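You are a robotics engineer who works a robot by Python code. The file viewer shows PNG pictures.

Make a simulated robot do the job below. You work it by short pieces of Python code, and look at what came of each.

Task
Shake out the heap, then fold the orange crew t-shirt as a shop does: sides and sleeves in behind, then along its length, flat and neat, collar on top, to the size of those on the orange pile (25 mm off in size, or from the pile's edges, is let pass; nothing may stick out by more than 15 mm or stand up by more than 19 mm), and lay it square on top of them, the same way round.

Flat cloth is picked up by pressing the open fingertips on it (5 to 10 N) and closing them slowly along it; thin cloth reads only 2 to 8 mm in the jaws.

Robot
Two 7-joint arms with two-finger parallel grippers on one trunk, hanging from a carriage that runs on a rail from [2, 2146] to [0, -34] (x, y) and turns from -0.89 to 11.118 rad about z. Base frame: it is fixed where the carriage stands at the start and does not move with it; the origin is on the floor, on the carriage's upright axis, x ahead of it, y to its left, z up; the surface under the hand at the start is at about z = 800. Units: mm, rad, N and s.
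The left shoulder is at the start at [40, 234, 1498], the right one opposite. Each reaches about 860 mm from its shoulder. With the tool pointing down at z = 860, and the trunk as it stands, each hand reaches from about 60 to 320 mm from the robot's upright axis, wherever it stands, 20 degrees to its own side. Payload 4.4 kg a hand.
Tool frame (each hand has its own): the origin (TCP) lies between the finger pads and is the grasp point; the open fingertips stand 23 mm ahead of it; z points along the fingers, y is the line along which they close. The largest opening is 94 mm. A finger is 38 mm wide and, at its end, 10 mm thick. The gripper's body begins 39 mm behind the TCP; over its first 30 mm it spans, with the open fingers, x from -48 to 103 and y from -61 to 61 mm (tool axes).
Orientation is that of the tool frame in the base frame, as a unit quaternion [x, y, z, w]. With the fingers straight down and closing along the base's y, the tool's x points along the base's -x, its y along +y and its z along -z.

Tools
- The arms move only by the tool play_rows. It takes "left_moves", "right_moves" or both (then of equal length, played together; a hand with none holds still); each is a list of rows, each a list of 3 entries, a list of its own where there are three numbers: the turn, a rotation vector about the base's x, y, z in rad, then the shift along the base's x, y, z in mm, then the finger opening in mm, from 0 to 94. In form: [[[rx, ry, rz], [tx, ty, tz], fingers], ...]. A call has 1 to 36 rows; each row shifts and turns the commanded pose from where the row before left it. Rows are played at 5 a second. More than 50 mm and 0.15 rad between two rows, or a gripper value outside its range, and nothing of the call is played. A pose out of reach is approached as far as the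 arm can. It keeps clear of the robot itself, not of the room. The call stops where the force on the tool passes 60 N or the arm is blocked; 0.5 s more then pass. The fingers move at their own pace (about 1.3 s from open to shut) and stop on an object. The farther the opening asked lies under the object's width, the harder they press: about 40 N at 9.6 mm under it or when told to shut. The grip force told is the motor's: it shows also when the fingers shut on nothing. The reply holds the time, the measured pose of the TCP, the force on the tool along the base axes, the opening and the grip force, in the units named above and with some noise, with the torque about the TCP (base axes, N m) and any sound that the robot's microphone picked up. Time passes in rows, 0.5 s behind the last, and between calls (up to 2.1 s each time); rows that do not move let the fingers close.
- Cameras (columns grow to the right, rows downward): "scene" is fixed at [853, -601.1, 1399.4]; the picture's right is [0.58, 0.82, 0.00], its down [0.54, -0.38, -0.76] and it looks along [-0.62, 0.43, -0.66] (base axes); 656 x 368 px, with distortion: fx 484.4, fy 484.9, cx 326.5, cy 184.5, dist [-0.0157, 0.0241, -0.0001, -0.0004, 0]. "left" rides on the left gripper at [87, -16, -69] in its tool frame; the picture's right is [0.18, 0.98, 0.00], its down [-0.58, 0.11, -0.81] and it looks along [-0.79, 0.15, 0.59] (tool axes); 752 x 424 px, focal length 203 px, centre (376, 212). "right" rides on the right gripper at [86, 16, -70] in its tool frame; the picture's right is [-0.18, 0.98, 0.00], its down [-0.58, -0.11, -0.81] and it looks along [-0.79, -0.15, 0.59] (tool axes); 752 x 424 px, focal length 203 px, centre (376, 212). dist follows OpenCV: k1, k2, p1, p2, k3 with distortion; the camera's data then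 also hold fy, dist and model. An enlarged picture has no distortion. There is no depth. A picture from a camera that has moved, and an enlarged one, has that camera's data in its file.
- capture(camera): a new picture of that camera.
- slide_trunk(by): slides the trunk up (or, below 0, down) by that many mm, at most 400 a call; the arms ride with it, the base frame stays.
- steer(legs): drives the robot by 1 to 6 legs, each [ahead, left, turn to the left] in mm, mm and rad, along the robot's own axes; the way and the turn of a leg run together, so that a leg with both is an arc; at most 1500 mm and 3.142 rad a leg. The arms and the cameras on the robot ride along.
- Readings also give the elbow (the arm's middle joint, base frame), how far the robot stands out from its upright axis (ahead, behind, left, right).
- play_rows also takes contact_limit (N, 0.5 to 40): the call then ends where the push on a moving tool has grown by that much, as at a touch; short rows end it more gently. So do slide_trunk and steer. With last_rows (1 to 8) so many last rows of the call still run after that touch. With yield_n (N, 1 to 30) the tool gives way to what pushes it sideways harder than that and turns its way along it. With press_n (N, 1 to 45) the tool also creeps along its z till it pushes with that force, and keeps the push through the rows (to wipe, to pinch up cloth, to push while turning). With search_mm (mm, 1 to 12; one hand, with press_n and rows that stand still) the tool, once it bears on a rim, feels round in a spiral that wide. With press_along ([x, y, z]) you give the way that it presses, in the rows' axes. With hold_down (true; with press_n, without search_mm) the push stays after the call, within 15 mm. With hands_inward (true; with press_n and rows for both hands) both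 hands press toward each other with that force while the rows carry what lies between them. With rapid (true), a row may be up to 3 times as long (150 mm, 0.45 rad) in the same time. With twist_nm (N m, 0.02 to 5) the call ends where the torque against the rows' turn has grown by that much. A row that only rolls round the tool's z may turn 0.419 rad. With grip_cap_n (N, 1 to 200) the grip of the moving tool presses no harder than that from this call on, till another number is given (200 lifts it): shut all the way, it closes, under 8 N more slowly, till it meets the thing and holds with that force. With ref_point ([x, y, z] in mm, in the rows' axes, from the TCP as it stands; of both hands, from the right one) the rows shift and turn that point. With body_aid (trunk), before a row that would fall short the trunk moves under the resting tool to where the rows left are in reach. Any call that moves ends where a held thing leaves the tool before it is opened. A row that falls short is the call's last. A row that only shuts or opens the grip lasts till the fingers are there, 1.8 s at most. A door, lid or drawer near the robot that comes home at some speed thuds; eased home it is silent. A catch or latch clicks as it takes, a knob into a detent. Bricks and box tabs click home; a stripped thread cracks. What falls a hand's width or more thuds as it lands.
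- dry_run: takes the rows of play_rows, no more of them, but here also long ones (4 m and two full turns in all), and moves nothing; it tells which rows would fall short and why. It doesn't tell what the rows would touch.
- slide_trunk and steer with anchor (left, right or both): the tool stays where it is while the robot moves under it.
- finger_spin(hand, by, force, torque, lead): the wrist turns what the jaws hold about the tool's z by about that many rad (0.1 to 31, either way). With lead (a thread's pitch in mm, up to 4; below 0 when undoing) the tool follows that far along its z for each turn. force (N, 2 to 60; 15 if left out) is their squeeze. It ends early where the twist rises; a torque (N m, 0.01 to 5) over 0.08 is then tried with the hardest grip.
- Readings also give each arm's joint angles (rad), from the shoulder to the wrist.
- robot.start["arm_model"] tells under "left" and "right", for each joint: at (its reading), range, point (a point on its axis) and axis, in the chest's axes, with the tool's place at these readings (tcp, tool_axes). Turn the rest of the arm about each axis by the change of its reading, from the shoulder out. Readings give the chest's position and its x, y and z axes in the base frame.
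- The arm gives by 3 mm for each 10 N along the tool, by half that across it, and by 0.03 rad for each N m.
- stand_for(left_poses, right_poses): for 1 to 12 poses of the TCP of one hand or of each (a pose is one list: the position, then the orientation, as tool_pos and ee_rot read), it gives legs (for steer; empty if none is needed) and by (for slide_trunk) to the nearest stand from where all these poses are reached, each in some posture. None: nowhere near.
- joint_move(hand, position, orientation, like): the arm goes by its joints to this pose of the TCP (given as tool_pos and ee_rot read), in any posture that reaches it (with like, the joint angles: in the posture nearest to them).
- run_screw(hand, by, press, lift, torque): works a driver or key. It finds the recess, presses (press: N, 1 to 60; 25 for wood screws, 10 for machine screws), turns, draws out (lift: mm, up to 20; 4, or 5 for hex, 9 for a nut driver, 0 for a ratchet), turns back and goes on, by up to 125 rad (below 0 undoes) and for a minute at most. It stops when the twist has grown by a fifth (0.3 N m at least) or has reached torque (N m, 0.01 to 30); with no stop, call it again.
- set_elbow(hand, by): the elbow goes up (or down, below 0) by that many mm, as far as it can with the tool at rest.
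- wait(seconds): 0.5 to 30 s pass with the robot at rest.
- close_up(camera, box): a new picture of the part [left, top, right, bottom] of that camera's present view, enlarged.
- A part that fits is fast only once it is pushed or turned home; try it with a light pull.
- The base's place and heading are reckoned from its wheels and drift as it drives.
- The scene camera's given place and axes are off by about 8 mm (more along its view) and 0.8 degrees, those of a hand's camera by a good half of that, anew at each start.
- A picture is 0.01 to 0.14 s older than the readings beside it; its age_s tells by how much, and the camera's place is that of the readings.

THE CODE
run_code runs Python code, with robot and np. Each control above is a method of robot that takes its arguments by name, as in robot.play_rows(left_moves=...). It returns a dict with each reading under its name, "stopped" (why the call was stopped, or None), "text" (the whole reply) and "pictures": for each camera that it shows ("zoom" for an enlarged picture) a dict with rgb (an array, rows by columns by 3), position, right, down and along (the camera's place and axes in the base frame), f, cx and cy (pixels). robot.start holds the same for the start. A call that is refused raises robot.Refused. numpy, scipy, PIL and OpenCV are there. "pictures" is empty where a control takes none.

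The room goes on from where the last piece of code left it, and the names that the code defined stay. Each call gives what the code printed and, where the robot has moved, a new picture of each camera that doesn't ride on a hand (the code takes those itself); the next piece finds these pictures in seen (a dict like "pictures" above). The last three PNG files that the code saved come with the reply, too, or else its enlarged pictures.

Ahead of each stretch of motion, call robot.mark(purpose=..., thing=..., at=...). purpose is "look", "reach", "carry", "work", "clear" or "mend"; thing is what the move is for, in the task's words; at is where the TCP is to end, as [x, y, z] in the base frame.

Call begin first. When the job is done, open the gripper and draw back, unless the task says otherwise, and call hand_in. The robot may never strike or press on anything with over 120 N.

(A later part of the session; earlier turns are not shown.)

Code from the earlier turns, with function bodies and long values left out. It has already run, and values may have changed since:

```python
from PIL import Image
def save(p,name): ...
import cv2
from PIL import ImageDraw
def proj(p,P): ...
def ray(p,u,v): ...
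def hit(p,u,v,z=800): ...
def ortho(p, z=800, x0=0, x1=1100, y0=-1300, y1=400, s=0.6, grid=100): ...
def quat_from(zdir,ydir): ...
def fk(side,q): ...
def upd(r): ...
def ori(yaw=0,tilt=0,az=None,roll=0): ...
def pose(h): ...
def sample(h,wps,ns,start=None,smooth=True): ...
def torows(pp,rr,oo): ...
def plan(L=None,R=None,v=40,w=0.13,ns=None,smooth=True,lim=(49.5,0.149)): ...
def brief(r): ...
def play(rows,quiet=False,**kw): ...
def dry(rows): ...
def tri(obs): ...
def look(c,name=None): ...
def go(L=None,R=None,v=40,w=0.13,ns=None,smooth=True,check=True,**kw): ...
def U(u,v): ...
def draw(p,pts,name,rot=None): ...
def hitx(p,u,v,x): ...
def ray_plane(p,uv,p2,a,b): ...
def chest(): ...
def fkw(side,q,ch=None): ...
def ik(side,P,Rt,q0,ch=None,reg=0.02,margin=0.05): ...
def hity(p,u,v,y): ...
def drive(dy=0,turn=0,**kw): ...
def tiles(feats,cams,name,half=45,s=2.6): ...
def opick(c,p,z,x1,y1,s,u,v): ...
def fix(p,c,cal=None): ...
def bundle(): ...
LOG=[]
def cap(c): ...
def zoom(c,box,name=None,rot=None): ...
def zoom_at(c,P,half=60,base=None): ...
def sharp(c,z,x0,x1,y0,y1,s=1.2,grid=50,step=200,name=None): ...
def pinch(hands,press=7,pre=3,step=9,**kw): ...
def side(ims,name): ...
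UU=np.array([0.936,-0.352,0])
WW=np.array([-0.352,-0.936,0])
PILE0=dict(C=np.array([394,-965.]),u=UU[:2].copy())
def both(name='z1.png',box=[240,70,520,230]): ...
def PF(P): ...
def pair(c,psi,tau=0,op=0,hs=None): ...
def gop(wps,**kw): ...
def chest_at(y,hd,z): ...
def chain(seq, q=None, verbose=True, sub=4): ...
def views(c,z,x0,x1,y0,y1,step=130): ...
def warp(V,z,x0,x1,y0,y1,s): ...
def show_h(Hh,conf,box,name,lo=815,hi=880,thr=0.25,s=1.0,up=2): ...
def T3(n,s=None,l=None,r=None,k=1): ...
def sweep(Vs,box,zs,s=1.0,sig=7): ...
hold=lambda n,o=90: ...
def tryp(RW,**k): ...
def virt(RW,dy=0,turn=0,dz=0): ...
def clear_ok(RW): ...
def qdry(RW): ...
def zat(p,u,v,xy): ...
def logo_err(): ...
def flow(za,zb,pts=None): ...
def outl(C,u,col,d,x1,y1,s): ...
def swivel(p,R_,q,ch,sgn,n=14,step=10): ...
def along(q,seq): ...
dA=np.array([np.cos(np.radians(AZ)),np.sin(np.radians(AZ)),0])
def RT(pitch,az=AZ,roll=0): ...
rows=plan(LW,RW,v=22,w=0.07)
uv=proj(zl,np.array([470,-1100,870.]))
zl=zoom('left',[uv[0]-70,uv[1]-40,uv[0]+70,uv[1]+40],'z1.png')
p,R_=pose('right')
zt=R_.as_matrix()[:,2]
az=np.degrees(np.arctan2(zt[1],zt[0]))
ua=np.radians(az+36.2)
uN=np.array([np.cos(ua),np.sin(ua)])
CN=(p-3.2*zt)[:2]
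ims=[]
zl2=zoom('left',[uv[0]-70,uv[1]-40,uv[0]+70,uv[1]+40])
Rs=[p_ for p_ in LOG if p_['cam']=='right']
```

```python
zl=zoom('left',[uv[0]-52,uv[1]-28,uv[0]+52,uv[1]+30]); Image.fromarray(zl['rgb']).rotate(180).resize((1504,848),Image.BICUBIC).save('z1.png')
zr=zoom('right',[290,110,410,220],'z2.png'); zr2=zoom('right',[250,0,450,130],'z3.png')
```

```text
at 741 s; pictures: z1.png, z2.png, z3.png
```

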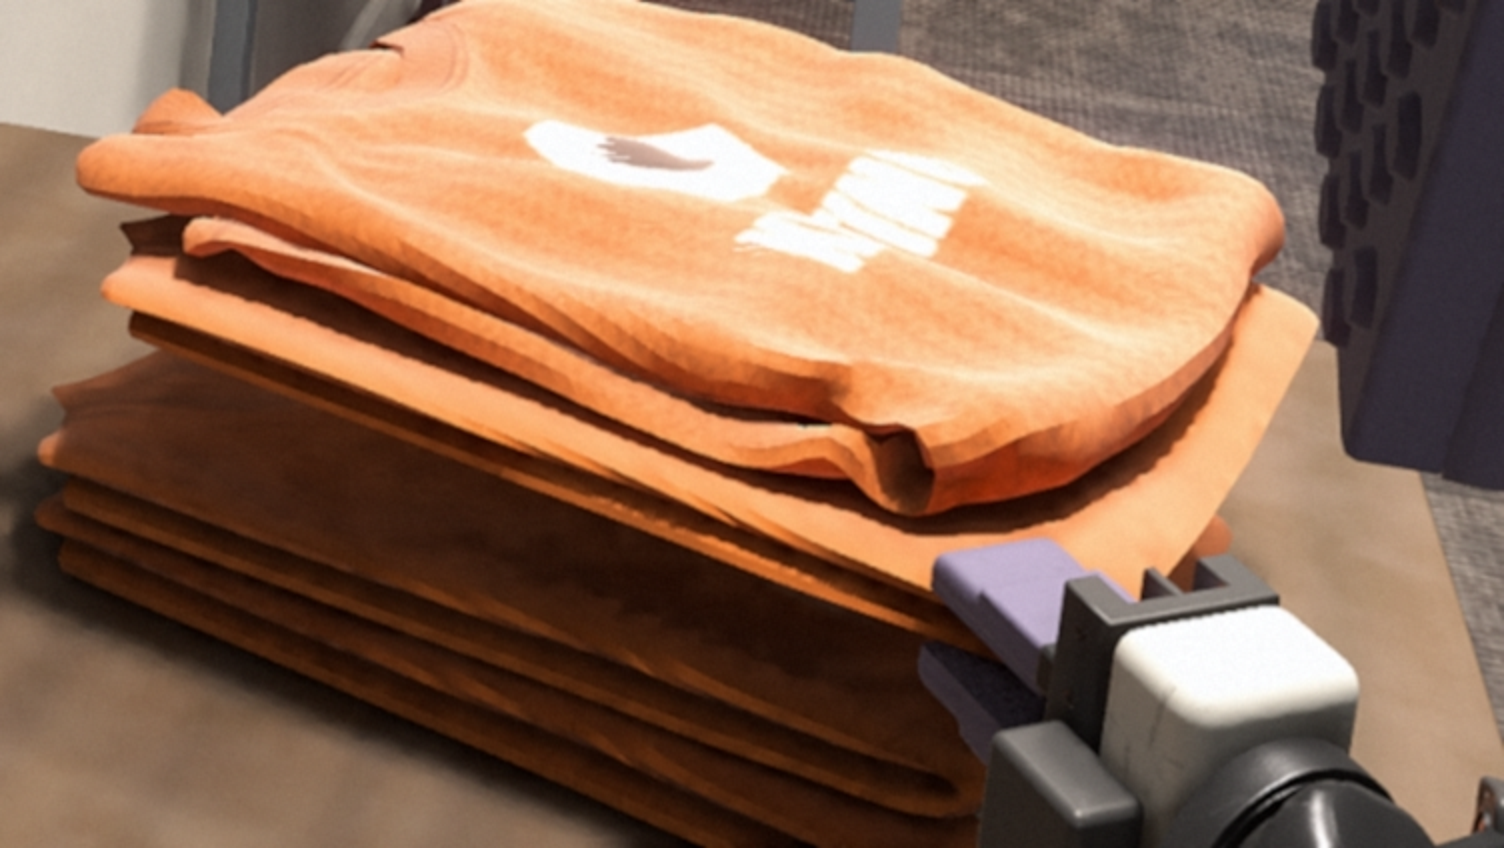

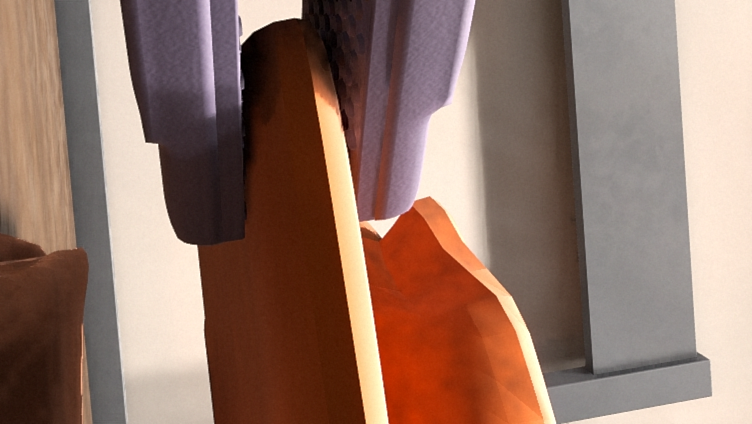

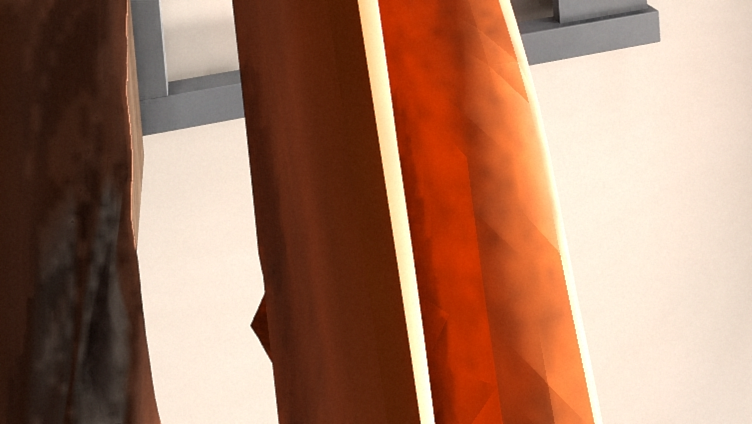

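```python
wN=np.array([uN[1],-uN[0]])
TF=lambda P:(np.array([(P[:2]-CN)@uN,(P[:2]-CN)@wN,P[2]-p[2]-9.5])).round(1)
Lp=lambda u,v:U(u/2,v/2)
X,e=tri([(zl,*Lp(918,432)),(zr,*U(428,198))]); print('corner top',TF(X),e)
X,e=tri([(zl,*Lp(915,514)),(zr,*U(372,232))]); print('corner bottom',TF(X),e)
X,e=tri([(zl,*Lp(1047,540)),(zr,*U(402,216))]); print('finger tip top right',TF(X),e,TF(p+R_.apply([19,-17.3,23])))
def onplane(uv,dz):
    z=p[2]+9.5+dz
    for i in range(3):
        P=hit(zl,*Lp(*uv),z); z=p[2]+9.5+dz+0.018*np.dot(P-p,zt)
    return TF(P)
for n,uv_,dz in[('slab L shoulder',(102,290),-4),('slab R fold corner',(1317,317),-4),('slab L tip',(122,226),-2),('finger tip L',(935,560),8),('hem L corner',(186,240),14),('shirt L shoulder',(78,168),22),('shirt L tip',(178,90),25),('shirt R fold',(1283,225),20),('fold base',(1200,360),4),('fold base',(1100,470),4),('left base',(700,462),6),('left base',(450,350),8)]:
    print(n,onplane(uv_,dz),onplane(uv_,dz+6))
print('spike',[TF(zr2['position']+ray(zr2,*U(251,326))*t) for t in(350,420,480)])
```

```text
corner top [48.6 21.1 24.9] [0.20030433725427352, 0.20030433725414618]
corner bottom [45.4 23.5  6.7] [5.321102084644334, 5.32110208464433]
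finger tip top right [ 9.9 25.1  6.3] [0.7376506359923422, 0.7376506359924077] [ 9.5 30.5  8.5]
slab L shoulder [301.5 -10.9   0.2] [294.4 -21.4   6. ]
slab R fold corner [-13.  245.1  -1.6] [-15.6 230.8   4.2]
slab L tip [321.3  26.3   2.9] [313.8  15.2   8.7]
finger tip L [ 29.8 -10.7   8.3] [ 26.5 -21.6  14.1]
hem L corner [280.9   2.   18.1] [273.8  -9.3  23.8]
shirt L shoulder [326.7   6.5  26.8] [318.7  -5.   32.5]
shirt L tip [336.3  74.8  30.6] [328.1  62.2  36.4]
shirt R fold [  3.5 253.7  22.7] [  0.5 238.4  28.5]
fold base [  6.5 166.9   5.8] [  3.5 153.6  11.6]
fold base [10.7 75.6  4.9] [ 7.8 63.6 10.7]
left base [102.7  -1.6   7.4] [ 98.3 -12.5  13.2]
left base [187.8   5.4  10.7] [182.2  -5.7  16.5]
spike [array([214.3, 174.1, -20.2]), array([278.1, 202.8, -18.6]), array([332.8, 227.5, -17.2])]
at 741 s; pictures: none, as the robot has not moved
```

```python
zr=zoom('right',[410,90,560,210],'z2.png')
zl=zoom('left',[uv[0]-52,uv[1]-10,uv[0]+32,uv[1]+42]); Image.fromarray(zl['rgb']).rotate(180).resize((1504,848),Image.BICUBIC).save('z1.png')
im=Image.fromarray(zr['rgb']); d=ImageDraw.Draw(im)
def box3(C,ang,z0,z1,pic,d,col,L=314,W=274):
    u=np.array([np.cos(np.radians(ang)),np.sin(np.radians(ang))]); w=np.array([u[1],-u[0]])
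    for z in(z0,z1):
        P=[np.append(C+a*u+b*w,z) for a,b in[(0,120),(0,60),(0,0),(100,0),(L,0)]]; q=proj(pic,np.array(P)); d.line([tuple(x) for x in q],fill=col)
    q=proj(pic,np.array([np.append(C,z0),np.append(C,z1)])); d.line([tuple(x) for x in q],fill=col)
Cb=PILE0['C']+4*UU[:2]-2*WW[:2]; Cm=PILE0['C']+3*UU[:2]+18*WW[:2]
box3(Cb,-20.6,799,818.7,zr,d,(0,255,255)); box3(Cm,-16,818.7,838.5,zr,d,(0,255,0)); im.rotate(180).save('z2.png')
```

```text
at 741 s; pictures: z1.png, z2.png
```

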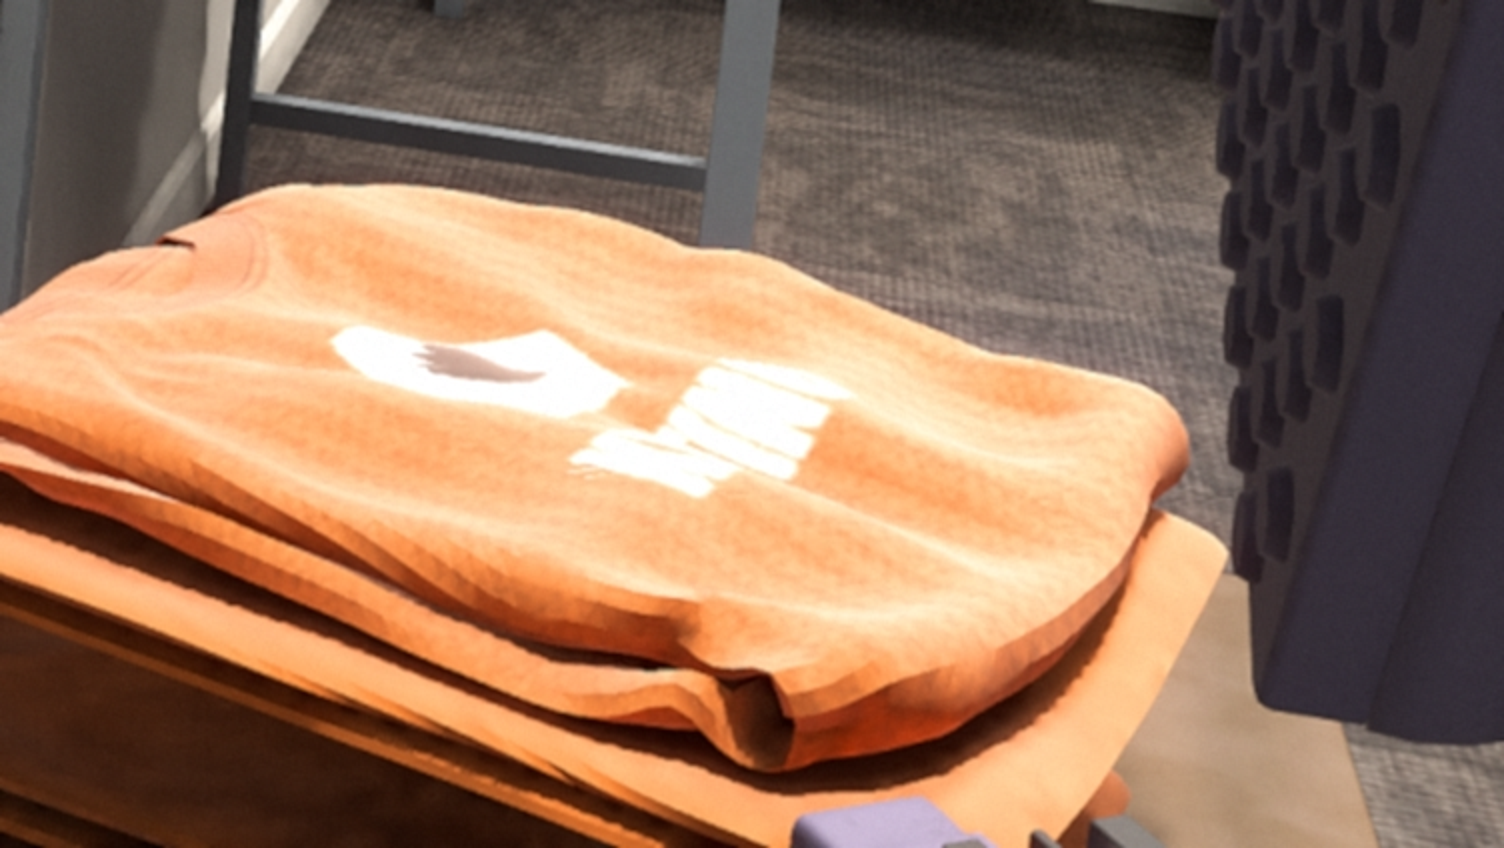

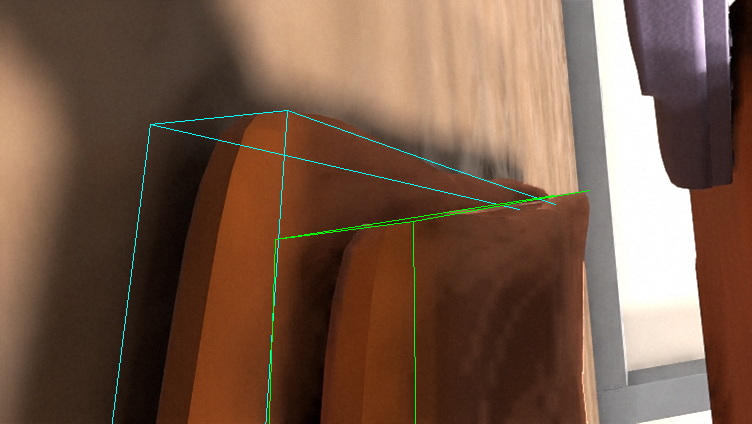

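```python
robot.mark(purpose='carry',thing='orange crew t-shirt on the top shirt of the pile',at=[382,-955,857])
T0=np.array([382.,-955,0])
r=go(R=[(T0+[0,0,876],RT(0.5),0),(T0+[0,0,864],RT(2),0)],ns=[3,3])
zr=zoom('right',[330,60,560,230],'z2.png')
r=go(R=[(None,None,27)],ns=[1],check=False)
r=go(R=[(T0+[0,0,860],RT(7),36),(T0+[0,0,857.5],RT(10),46)],ns=[3,3])
zr=look('right'); zl=zoom('left',[uv[0]-60,uv[1]-34,uv[0]+60,uv[1]+34],'z1.png')
```

```text
dry 6 rows: every row is in reach
L [455.8, -300.7, 1290.6] z[-0.0, -0.53, -0.85] y[1.0, 0.0, -0.0] F[3.0, -0.6, 3.2] op 59.5 g 0.0 el [341.0, 50.0, 1276.0] q [1.93, -0.41, -1.06, 0.83, 1.74, -1.52, -0.26]
R [382.1, -954.1, 863.7] z[0.57, -0.82, -0.03] y[-0.02, 0.02, -1.0] F[-3.0, -1.1, -1.3] op 14.7 g 39.8 el [115.0, -548.0, 909.0] q [0.08, 0.82, 0.79, 0.83, -2.18, -0.01, 1.08]
t 742.3 base [1.0, -27.5, 0.06] chest 1145.1 stopped None ["right joints allow a turn about the tool's z of: [3.84, -4.712]"]
L [455.9, -301.0, 1290.8] z[-0.0, -0.53, -0.85] y[1.0, 0.0, -0.0] F[2.9, -0.6, 3.3] op 59.5 g 0.1 el [341.0, 50.0, 1276.0] q [1.93, -0.41, -1.06, 0.83, 1.74, -1.52, -0.26]
R [382.9, -953.2, 862.4] z[0.57, -0.82, -0.03] y[-0.02, 0.03, -1.0] F[-3.7, -2.1, 0.9] op 26.9 g 0.9 el [116.0, -547.0, 907.0] q [0.09, 0.82, 0.8, 0.83, -2.18, -0.0, 1.07]
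t 744.0 base [1.0, -27.5, 0.06] chest 1145.1 stopped None ["right joints allow a turn about the tool's z of: [3.84, -4.712]"]
dry 6 rows: every row is in reach
L [455.7, -301.1, 1290.7] z[-0.0, -0.53, -0.85] y[1.0, 0.0, -0.0] F[2.1, 0.5, 2.0] op 59.5 g 0.1 el [341.0, 50.0, 1276.0] q [1.93, -0.41, -1.06, 0.83, 1.74, -1.52, -0.26]
R [380.9, -955.2, 857.7] z[0.56, -0.81, -0.17] y[-0.11, 0.14, -0.98] F[-3.5, -3.4, 1.3] op 46.2 g 0.0 el [150.0, -529.0, 898.0] q [0.24, 0.74, 1.04, 0.87, -2.47, 0.28, 1.0]
t 745.8 base [1.0, -27.5, 0.06] chest 1145.1 stopped None ["right joints allow a turn about the tool's z of: [3.491, -4.712]"]
at 746 s; pictures: scene, z2.png, right.png, z1.png
```

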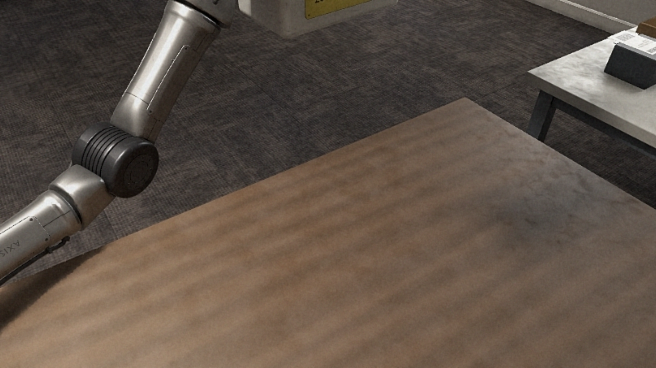

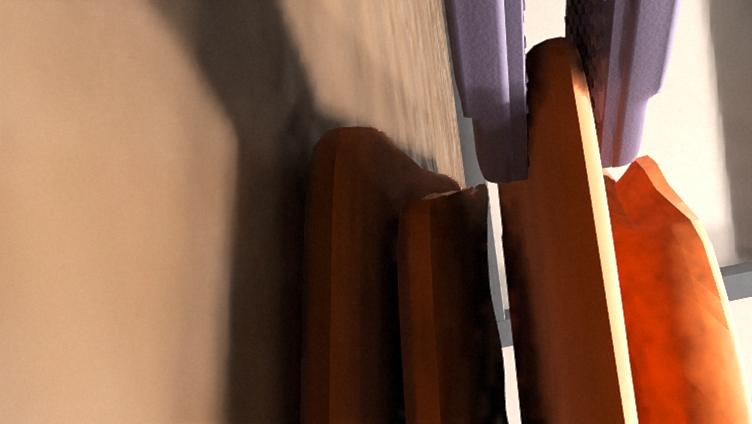

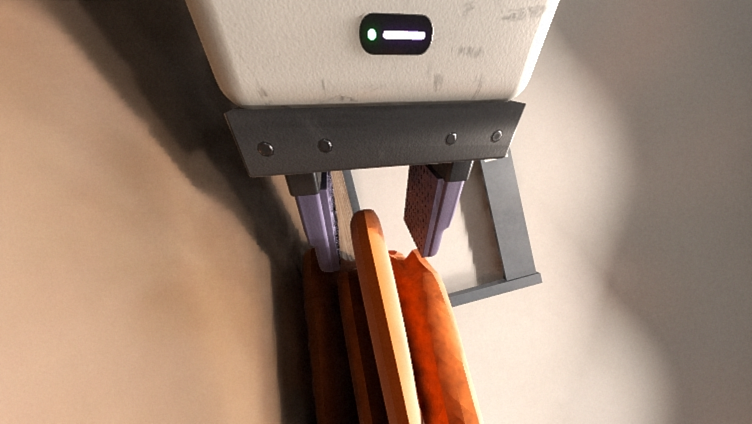

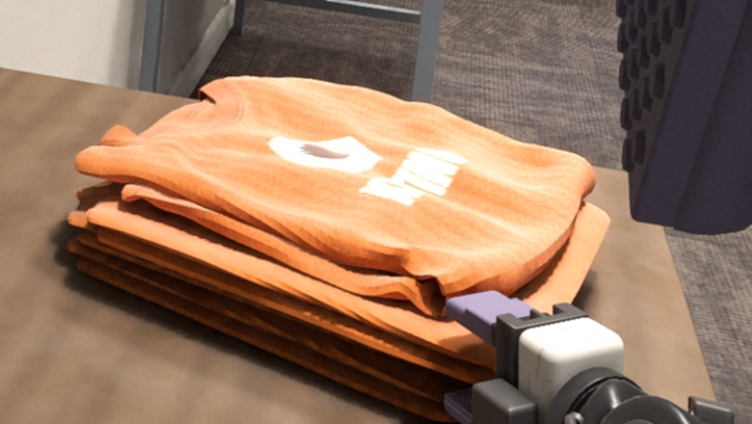

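```python
robot.mark(purpose='look',thing='orange crew t-shirt on the pile',at=[320,-900,1070])
R=[(T0-36*dA+[0,0,864],RT(10),50),(np.array([335,-895,940.]),RT(12,roll=-30),70),(np.array([320,-900,1070.]),RT(18,roll=-90),94)]
r=go(R=R,v=[14,28,32])
zr=look('right')
```

```text
dry 17 rows: every row is in reach
L [456.0, -301.3, 1290.8] z[-0.0, -0.53, -0.85] y[1.0, 0.0, -0.0] F[2.4, 0.6, 1.7] op 59.5 g 0.1 el [340.0, 50.0, 1276.0] q [1.93, -0.41, -1.06, 0.83, 1.74, -1.52, -0.26]
R [321.7, -900.1, 1070.4] z[0.54, -0.78, -0.31] y[-0.82, -0.57, 0.0] F[-3.0, 0.2, 1.2] op 91.3 g 0.1 el [-0.0, -594.0, 978.0] q [-0.5, 0.98, 1.17, 1.57, -2.66, 0.9, 0.45]
t 749.5 base [1.0, -27.5, 0.06] chest 1144.9 stopped None ["right joints allow a turn about the tool's z of: [3.142, -3.84]"]
at 750 s; pictures: scene, right.png
```

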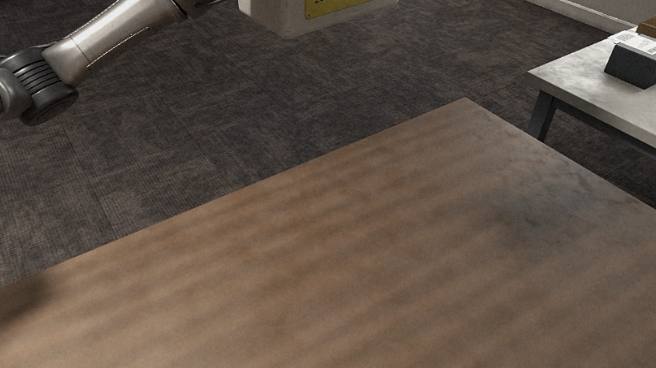

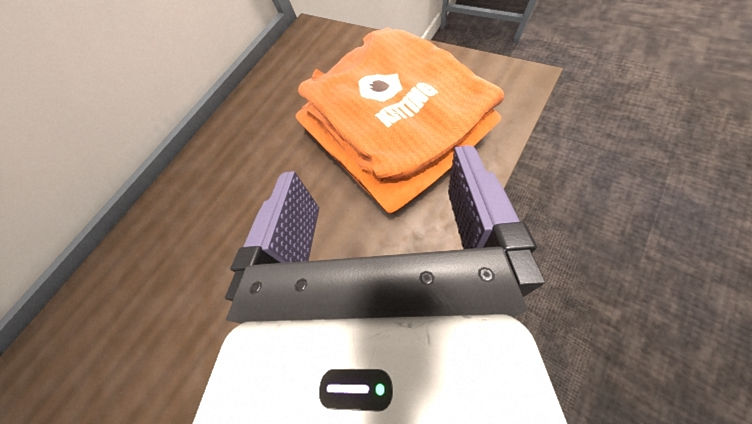

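```python
def pmap(pics,z,s=1.7,u0=-60,u1=420,w0=-60,w1=340,grid=50):
    us=u1-(np.arange(int((u1-u0)*s))+.5)/s; ws=w0+(np.arange(int((w1-w0)*s))+.5)/s
    Wg,Ug=np.meshgrid(ws,us); P=np.zeros(Ug.shape+(3,)); P[...,:2]=PILE0['C']+Ug[...,None]*UU[:2]+Wg[...,None]*WW[:2]; P[...,2]=z
    A=np.zeros(Ug.shape+(3,),np.uint8)
    for p_ in pics:
        q=np.nan_to_num(proj(p_,P),nan=-10).astype(np.float32); h_,w_=p_['rgb'].shape[:2]
        m=(q[...,0]>2)&(q[...,0]<w_-3)&(q[...,1]>2)&(q[...,1]<h_-3)
        A[m]=cv2.remap(p_['rgb'],q[...,0],q[...,1],cv2.INTER_CUBIC)[m]
    im=Image.fromarray(A); d=ImageDraw.Draw(im,'RGBA')
    for u in range(-50,u1,grid): d.line([(0,(u1-u)*s),(im.size[0],(u1-u)*s)],fill=(0,255,255,70)); d.text((2,(u1-u)*s),str(u),fill=(0,255,255))
    for w in range(-50,w1,grid): d.line([((w-w0)*s,0),((w-w0)*s,im.size[1])],fill=(0,255,255,70)); d.text(((w-w0)*s+2,2),str(w),fill=(0,255,255))
    return im
zr0=cap('right'); zr=zoom('right',[270,15,530,225],'z2.png')
side([pmap([zr0,zr],857),pmap([zr0,zr],878)],'z1.png')
zl=zoom('left',[uv[0]-55,uv[1]-36,uv[0]+55,uv[1]+28],'z3.png')
```

```text
at 750 s; pictures: z2.png, z1.png, z3.png
```

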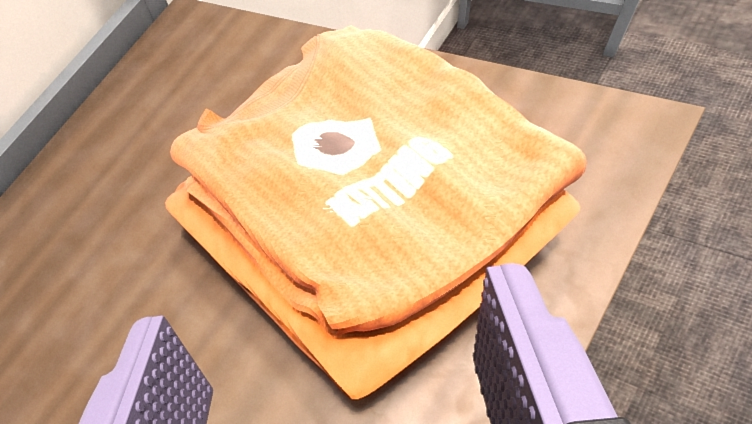

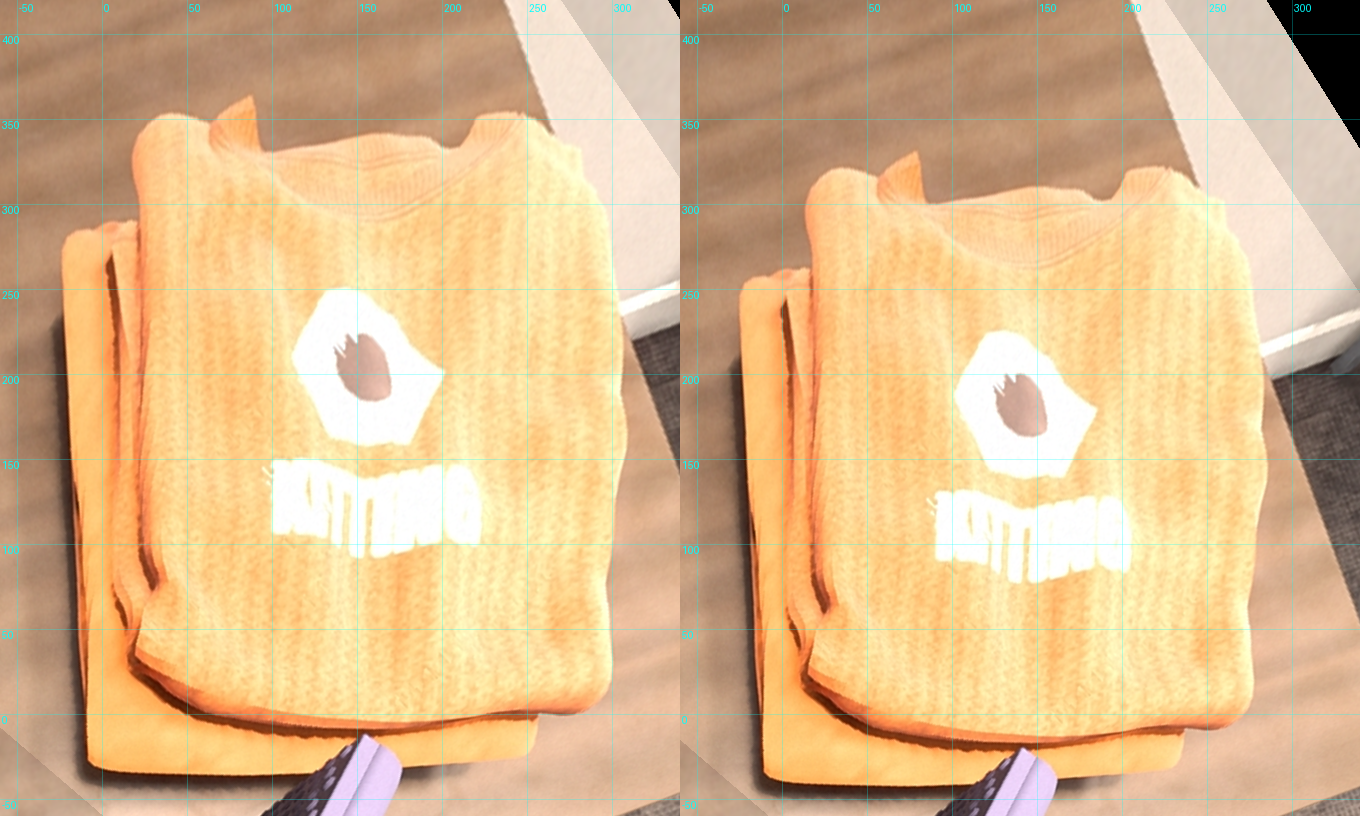

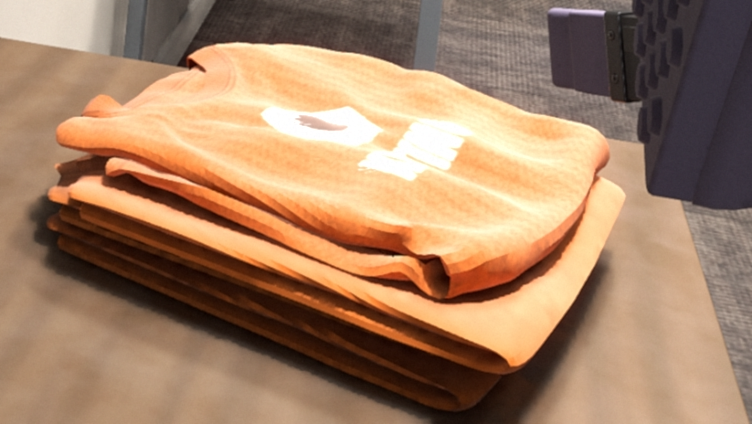

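```python
dL=np.array([dA[1],-dA[0],0]); O=np.append(PILE0['C'],0)
def PD(depth,lat,z): return O+depth*dA+lat*dL+[0,0,z]
robot.mark(purpose='mend',thing='orange crew t-shirt, draw it back on the tray',at=PD(24,20,894).tolist())
r=upd(robot.slide_trunk(by=-75))
r=go(R=[(PD(-35,15,930),RT(15,roll=-15),50),(PD(-12,20,897),RT(15),40)],v=[25,12])
zr=zoom('right',[270,60,470,260],'z2.png'); zl=zoom('left',[uv[0]-50,uv[1]-40,uv[0]+40,uv[1]+20],'z1.png'); print(qdry([(PD(28,20,894),RT(15),40)]))
```

```text
dry 15 rows: every row is in reach
L [455.9, -301.0, 1215.7] z[-0.0, -0.53, -0.85] y[1.0, 0.0, -0.0] F[2.8, 0.5, 2.6] op 59.5 g 0.1 el [340.0, 50.0, 1202.0] q [1.94, -0.41, -1.06, 0.83, 1.75, -1.52, -0.26]
R [370.0, -966.1, 896.6] z[0.55, -0.79, -0.26] y[-0.15, 0.22, -0.97] F[-2.1, -2.3, 0.8] op 40.6 g 0.1 el [157.0, -549.0, 849.0] q [0.3, 0.82, 1.09, 1.09, -2.77, 0.67, 1.28]
t 754.5 base [1.0, -27.5, 0.06] chest 1069.7 stopped None ["right joints allow a turn about the tool's z of: [2.094, -5.585]"]
('every row is in reach', 2)
at 755 s; pictures: scene, z2.png, z1.png
```

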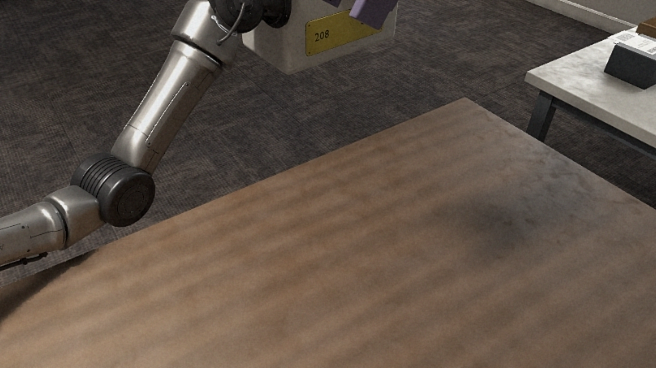

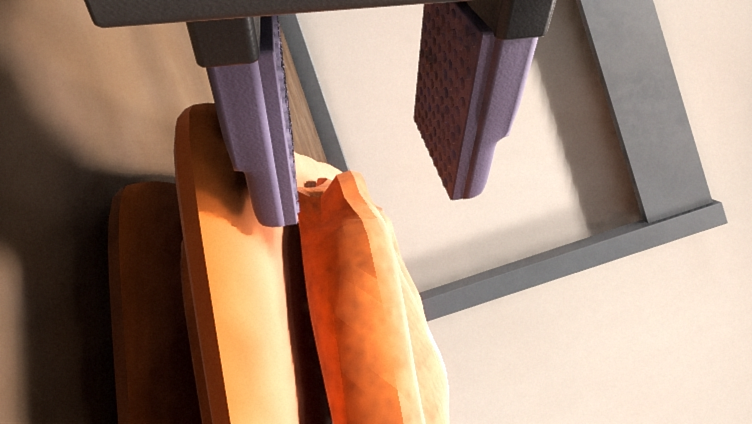

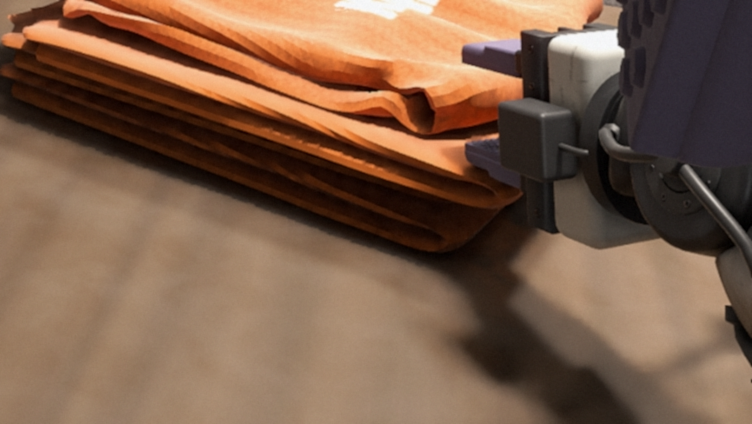

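```python
r=go(R=[(PD(0,20,894),RT(15),40),(PD(25,20,894),RT(15),40)],v=[8,5],smooth=False)
zr=zoom('right',[270,60,470,260],'z2.png'); zl=zoom('left',[uv[0]-45,uv[1]-25,uv[0]+35,uv[1]+30],'z1.png')
```

```text
dry 7 rows: every row is in reach
L [456.0, -301.0, 1215.7] z[-0.0, -0.53, -0.85] y[1.0, 0.0, -0.0] F[2.6, 0.3, 2.8] op 59.5 g 0.0 el [340.0, 50.0, 1202.0] q [1.94, -0.41, -1.06, 0.83, 1.75, -1.52, -0.26]
R [391.4, -996.5, 894.1] z[0.54, -0.8, -0.26] y[-0.15, 0.22, -0.97] F[-3.2, -0.4, 1.5] op 40.6 g 0.0 el [173.0, -571.0, 891.0] q [0.42, 0.93, 0.98, 0.82, -2.73, 0.53, 1.23]
t 756.4 base [1.0, -27.5, 0.06] chest 1069.6 stopped None ["right joints allow a turn about the tool's z of: [2.094, -5.76]"]
at 756 s; pictures: scene, z2.png, z1.png
```

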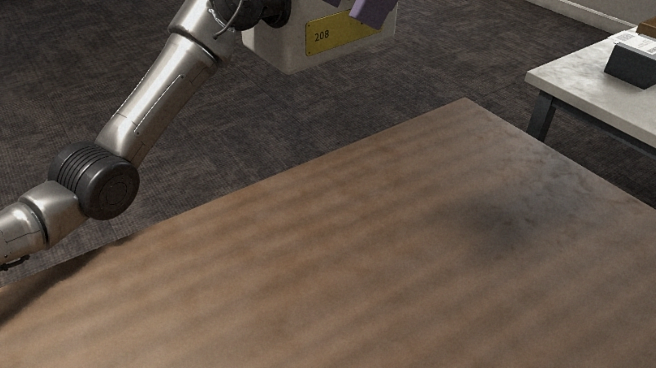

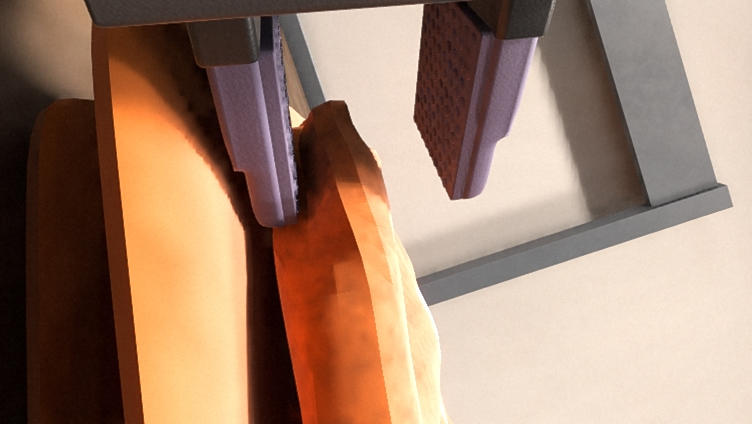

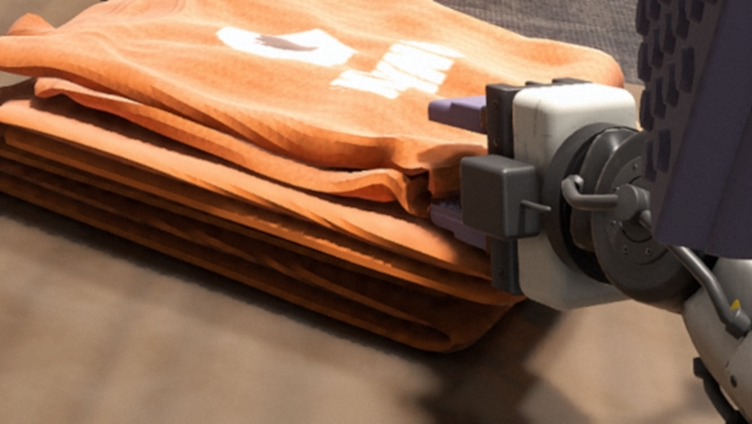

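```python
r=go(R=[(PD(32,20,895),RT(15),40)],v=4)
yd=RT(15).as_matrix()[:,1]
rows={'right':[[[0,0,0],(yd*k).tolist(),o] for k,o in[(1,32.),(3,24.),(3.5,16.),(3.5,8.),(0.5,0.)]]+[[[0,0,0],[0,0,0],0.]]}
r=play(rows)
zr=zoom('right',[270,60,470,260],'z2.png'); zl=zoom('left',[uv[0]-45,uv[1]-25,uv[0]+35,uv[1]+30],'z1.png')
```

```text
dry 2 rows: every row is in reach
L [455.7, -300.9, 1215.5] z[-0.0, -0.53, -0.85] y[1.0, 0.0, -0.0] F[2.6, 0.4, 2.7] op 59.5 g 0.1 el [340.0, 50.0, 1202.0] q [1.94, -0.41, -1.06, 0.83, 1.75, -1.52, -0.26]
R [394.8, -1002.7, 894.7] z[0.55, -0.79, -0.26] y[-0.14, 0.21, -0.97] F[-5.0, -2.3, 2.0] op 40.6 g 0.0 el [175.0, -577.0, 902.0] q [0.44, 0.96, 0.95, 0.75, -2.67, 0.49, 1.19]
t 757.2 base [1.0, -27.5, 0.06] chest 1069.7 stopped None ["right joints allow a turn about the tool's z of: [2.269, -5.76]"]
L [456.4, -301.6, 1215.9] z[-0.0, -0.53, -0.85] y[1.0, 0.0, -0.0] F[3.1, 0.4, 2.9] op 59.5 g 0.0 el [340.0, 50.0, 1202.0] q [1.93, -0.41, -1.06, 0.83, 1.75, -1.52, -0.26]
R [394.1, -1002.1, 887.9] z[0.55, -0.8, -0.26] y[-0.15, 0.22, -0.97] F[-3.2, 1.2, 9.6] op 4.5 g 40.6 el [174.0, -574.0, 898.0] q [0.43, 0.95, 0.96, 0.75, -2.68, 0.49, 1.19]
t 758.8 base [1.0, -27.5, 0.06] chest 1069.7 stopped None ["right joints allow a turn about the tool's z of: [2.269, -5.76]"]
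at 760 s; pictures: scene, z2.png, z1.png
```

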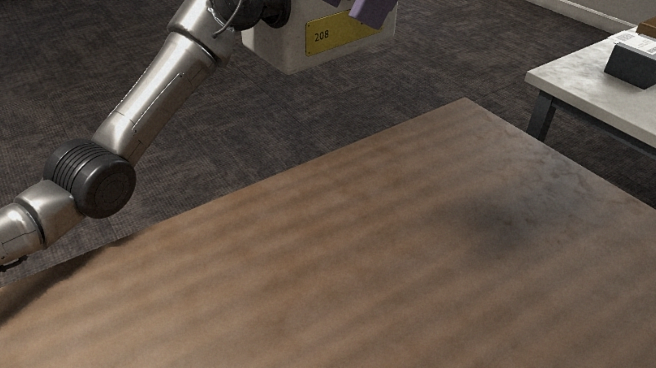

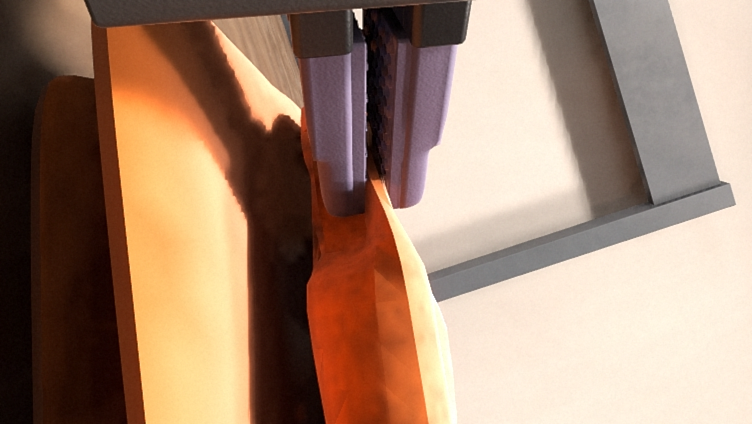

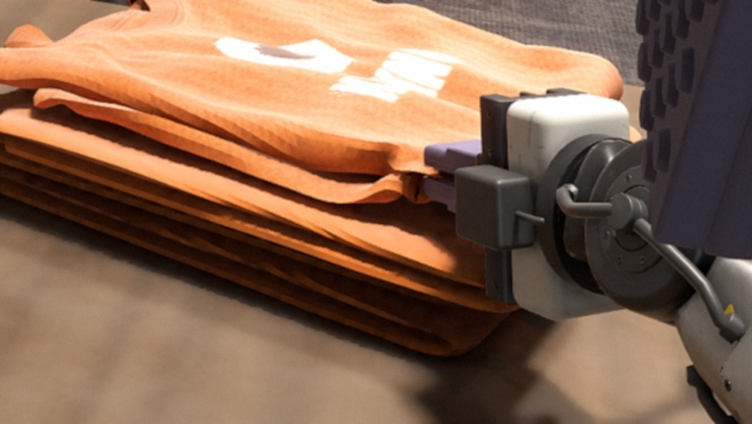

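```python
za=zoom('left',[uv[0]-55,uv[1]-32,uv[0]+55,uv[1]+32])
r=go(R=[(PD(31,20,894),RT(15),0),(PD(0,20,893),RT(15),0)],v=[5,4],smooth=False)
zb=zoom('left',[uv[0]-55,uv[1]-32,uv[0]+55,uv[1]+32],'z1.png'); zr=zoom('right',[270,20,470,260],'z2.png')
Image.fromarray(za['rgb']).rotate(180).save('z0.png')
```

```text
dry 10 rows: every row is in reach
L [456.0, -301.0, 1215.7] z[-0.0, -0.53, -0.85] y[1.0, 0.0, -0.0] F[3.7, 1.1, 2.5] op 59.5 g 0.1 el [340.0, 50.0, 1202.0] q [1.94, -0.41, -1.06, 0.83, 1.75, -1.52, -0.26]
R [377.6, -974.8, 888.9] z[0.55, -0.8, -0.25] y[-0.14, 0.21, -0.97] F[-3.0, -3.5, 2.5] op 4.5 g 39.6 el [161.0, -553.0, 857.0] q [0.32, 0.84, 1.06, 1.01, -2.75, 0.6, 1.25]
t 762.0 base [1.0, -27.5, 0.06] chest 1069.7 stopped None ["right joints allow a turn about the tool's z of: [2.269, -5.585]"]
at 762 s; pictures: scene, z1.png, z2.png, z0.png
```

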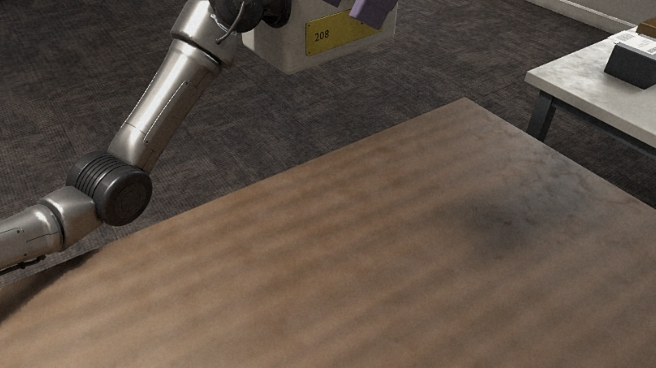

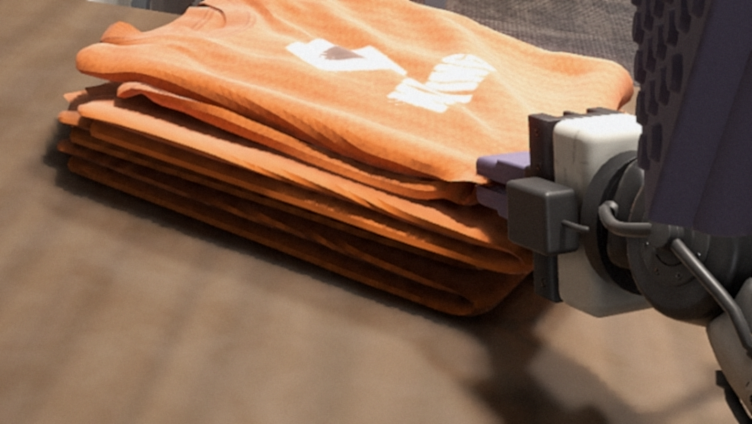

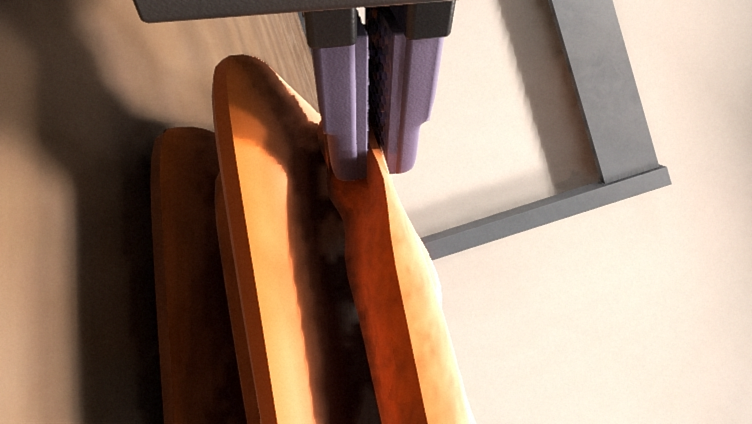

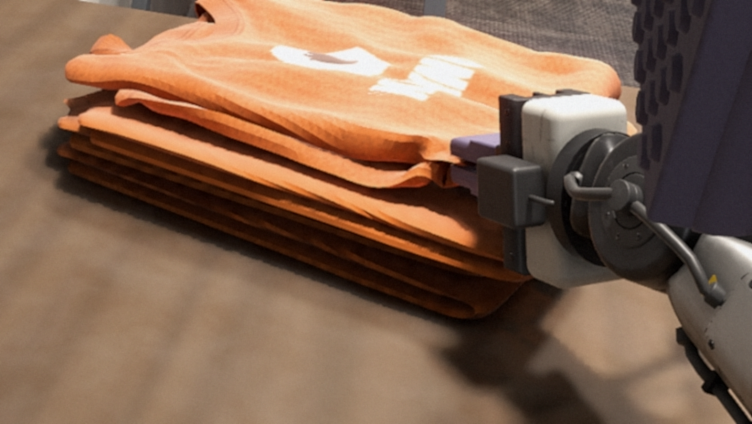

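```python
def pfl(pic,u,v,z):
    P=hit(pic,*U(u,v),z); return PF(P).round(1)
for n,a_,b_,z in[('bottom far',(58,152),(58,146),808),('bottom near',(455,319),(455,316),801),('slab L sh',(80,118),(78,110),853),('hem L',(116,98),(118,91),872),('L shoulder',(66,72),(76,61),878),('L tip',(108,36),(118,21),882),('K',(372,88),(389,97),885),('logo L',(270,50),(287,46),880),('R fold',(620,80),(634,78),878)]:
    print(n,pfl(za,*a_,z),pfl(zb,*b_,z),pfl(zb,*b_,z)-pfl(za,*a_,z))
zb=zoom('left',[uv[0]-55,uv[1]-20,uv[0]+55,uv[1]+44]); Image.fromarray(zb['rgb']).rotate(180).resize((1504,848),Image.BICUBIC).save('z1.png')
```

```text
bottom far [317.1   0.2] [321.4   6. ] [4.3 5.8]
bottom near [16.7 -4.1] [16.9 -2.4] [0.2 1.7]
slab L sh [280.4 -29.2] [287.7 -21.5] [7.3 7.7]
hem L [256.9 -23.8] [261.2 -15.2] [4.3 8.6]
L shoulder [298.9 -24.1] [304.5  -5.6] [ 5.6 18.5]
L tip [312.8  42. ] [324.2  70.5] [11.4 28.5]
K [122.5  85.1] [105.8  77.2] [-16.7  -7.9]
logo L [215.3 108.7] [208.6 123.1] [-6.7 14.4]
R fold [ -4.3 251.6] [-12.6 261.8] [-8.3 10.2]
at 762 s; pictures: z1.png
```

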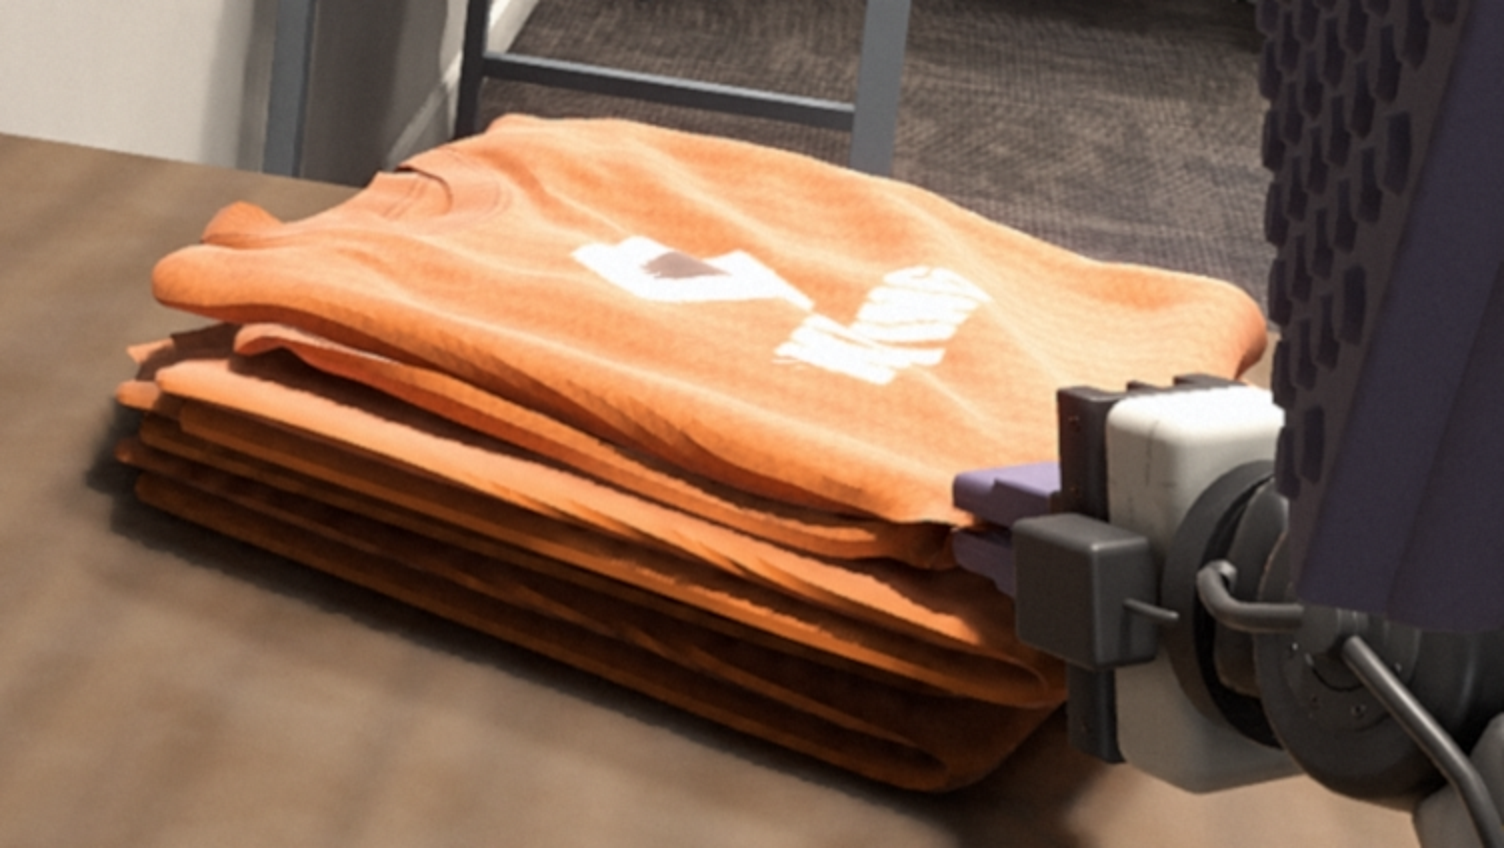

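```python
bx=[uv[0]-55,uv[1]-20,uv[0]+55,uv[1]+44]
za=zoom('left',bx)
r=go(R=[(PD(-12,20,888),RT(15),0)],v=3)
zb=zoom('left',bx); Image.fromarray(zb['rgb']).rotate(180).resize((1504,848),Image.BICUBIC).save('z1.png')
names=['bottom far','bottom near','slab L sh','slab near','hem L','L shoulder','L tip','R tip','R shoulder','K','G','logo L','R fold']
pts=np.float32([U(u/2,v/2) for u,v in[(125,452),(920,780),(165,380),(1000,670),(240,338),(158,282),(238,208),(385,178),(500,122),(782,356),(980,292),(578,252),(1258,320)]]).reshape(-1,1,2)
def track(za,zb,pts):
    a=cv2.cvtColor(za['rgb'],cv2.COLOR_RGB2GRAY);b_=cv2.cvtColor(zb['rgb'],cv2.COLOR_RGB2GRAY)
    n_,st,_=cv2.calcOpticalFlowPyrLK(a,b_,pts,None,winSize=(17,17),maxLevel=2)
    for n,x in zip(names,-(n_-pts).reshape(-1,2)): print(n,x.round(1))
track(za,zb,pts)
print('per 10 mm of -u, -w, +z:',[(-(proj(za,O+[100,-150,880]+d_*10)-proj(za,O+[100,-150,880]))).round(1) for d_ in(-UU,-WW,np.array([0,0,1.]))])
```

```text
dry 4 rows: every row is in reach
L [456.0, -301.0, 1215.7] z[-0.0, -0.53, -0.85] y[1.0, 0.0, -0.0] F[3.8, 1.2, 2.6] op 59.5 g 0.0 el [340.0, 50.0, 1202.0] q [1.94, -0.41, -1.06, 0.83, 1.75, -1.52, -0.26]
R [371.4, -966.5, 887.9] z[0.55, -0.79, -0.26] y[-0.15, 0.21, -0.97] F[-3.2, -3.4, 2.4] op 4.5 g 39.8 el [157.0, -547.0, 847.0] q [0.3, 0.81, 1.09, 1.07, -2.77, 0.64, 1.27]
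t 763.3 base [1.0, -27.5, 0.06] chest 1069.7 stopped None ["right joints allow a turn about the tool's z of: [2.094, -5.585]"]
bottom far [1.  0.2]
bottom near [ 0.3 -0.2]
slab L sh [-0.8 -0.1]
slab near [-0.4 -0.3]
hem L [4.6 5.6]
L shoulder [5.9 5.7]
L tip [ 4.1 -0.7]
R tip [5.6 1.2]
R shoulder [ 5.  -1.2]
K [6.8 6.5]
G [20.9 13. ]
logo L [5.6 5.2]
R fold [-0.6 27.7]
per 10 mm of -u, -w, +z: [array([12.8,  3.9]), array([-6.2,  4. ]), array([  1.5, -13.8])]
at 763 s; pictures: scene, z1.png
```

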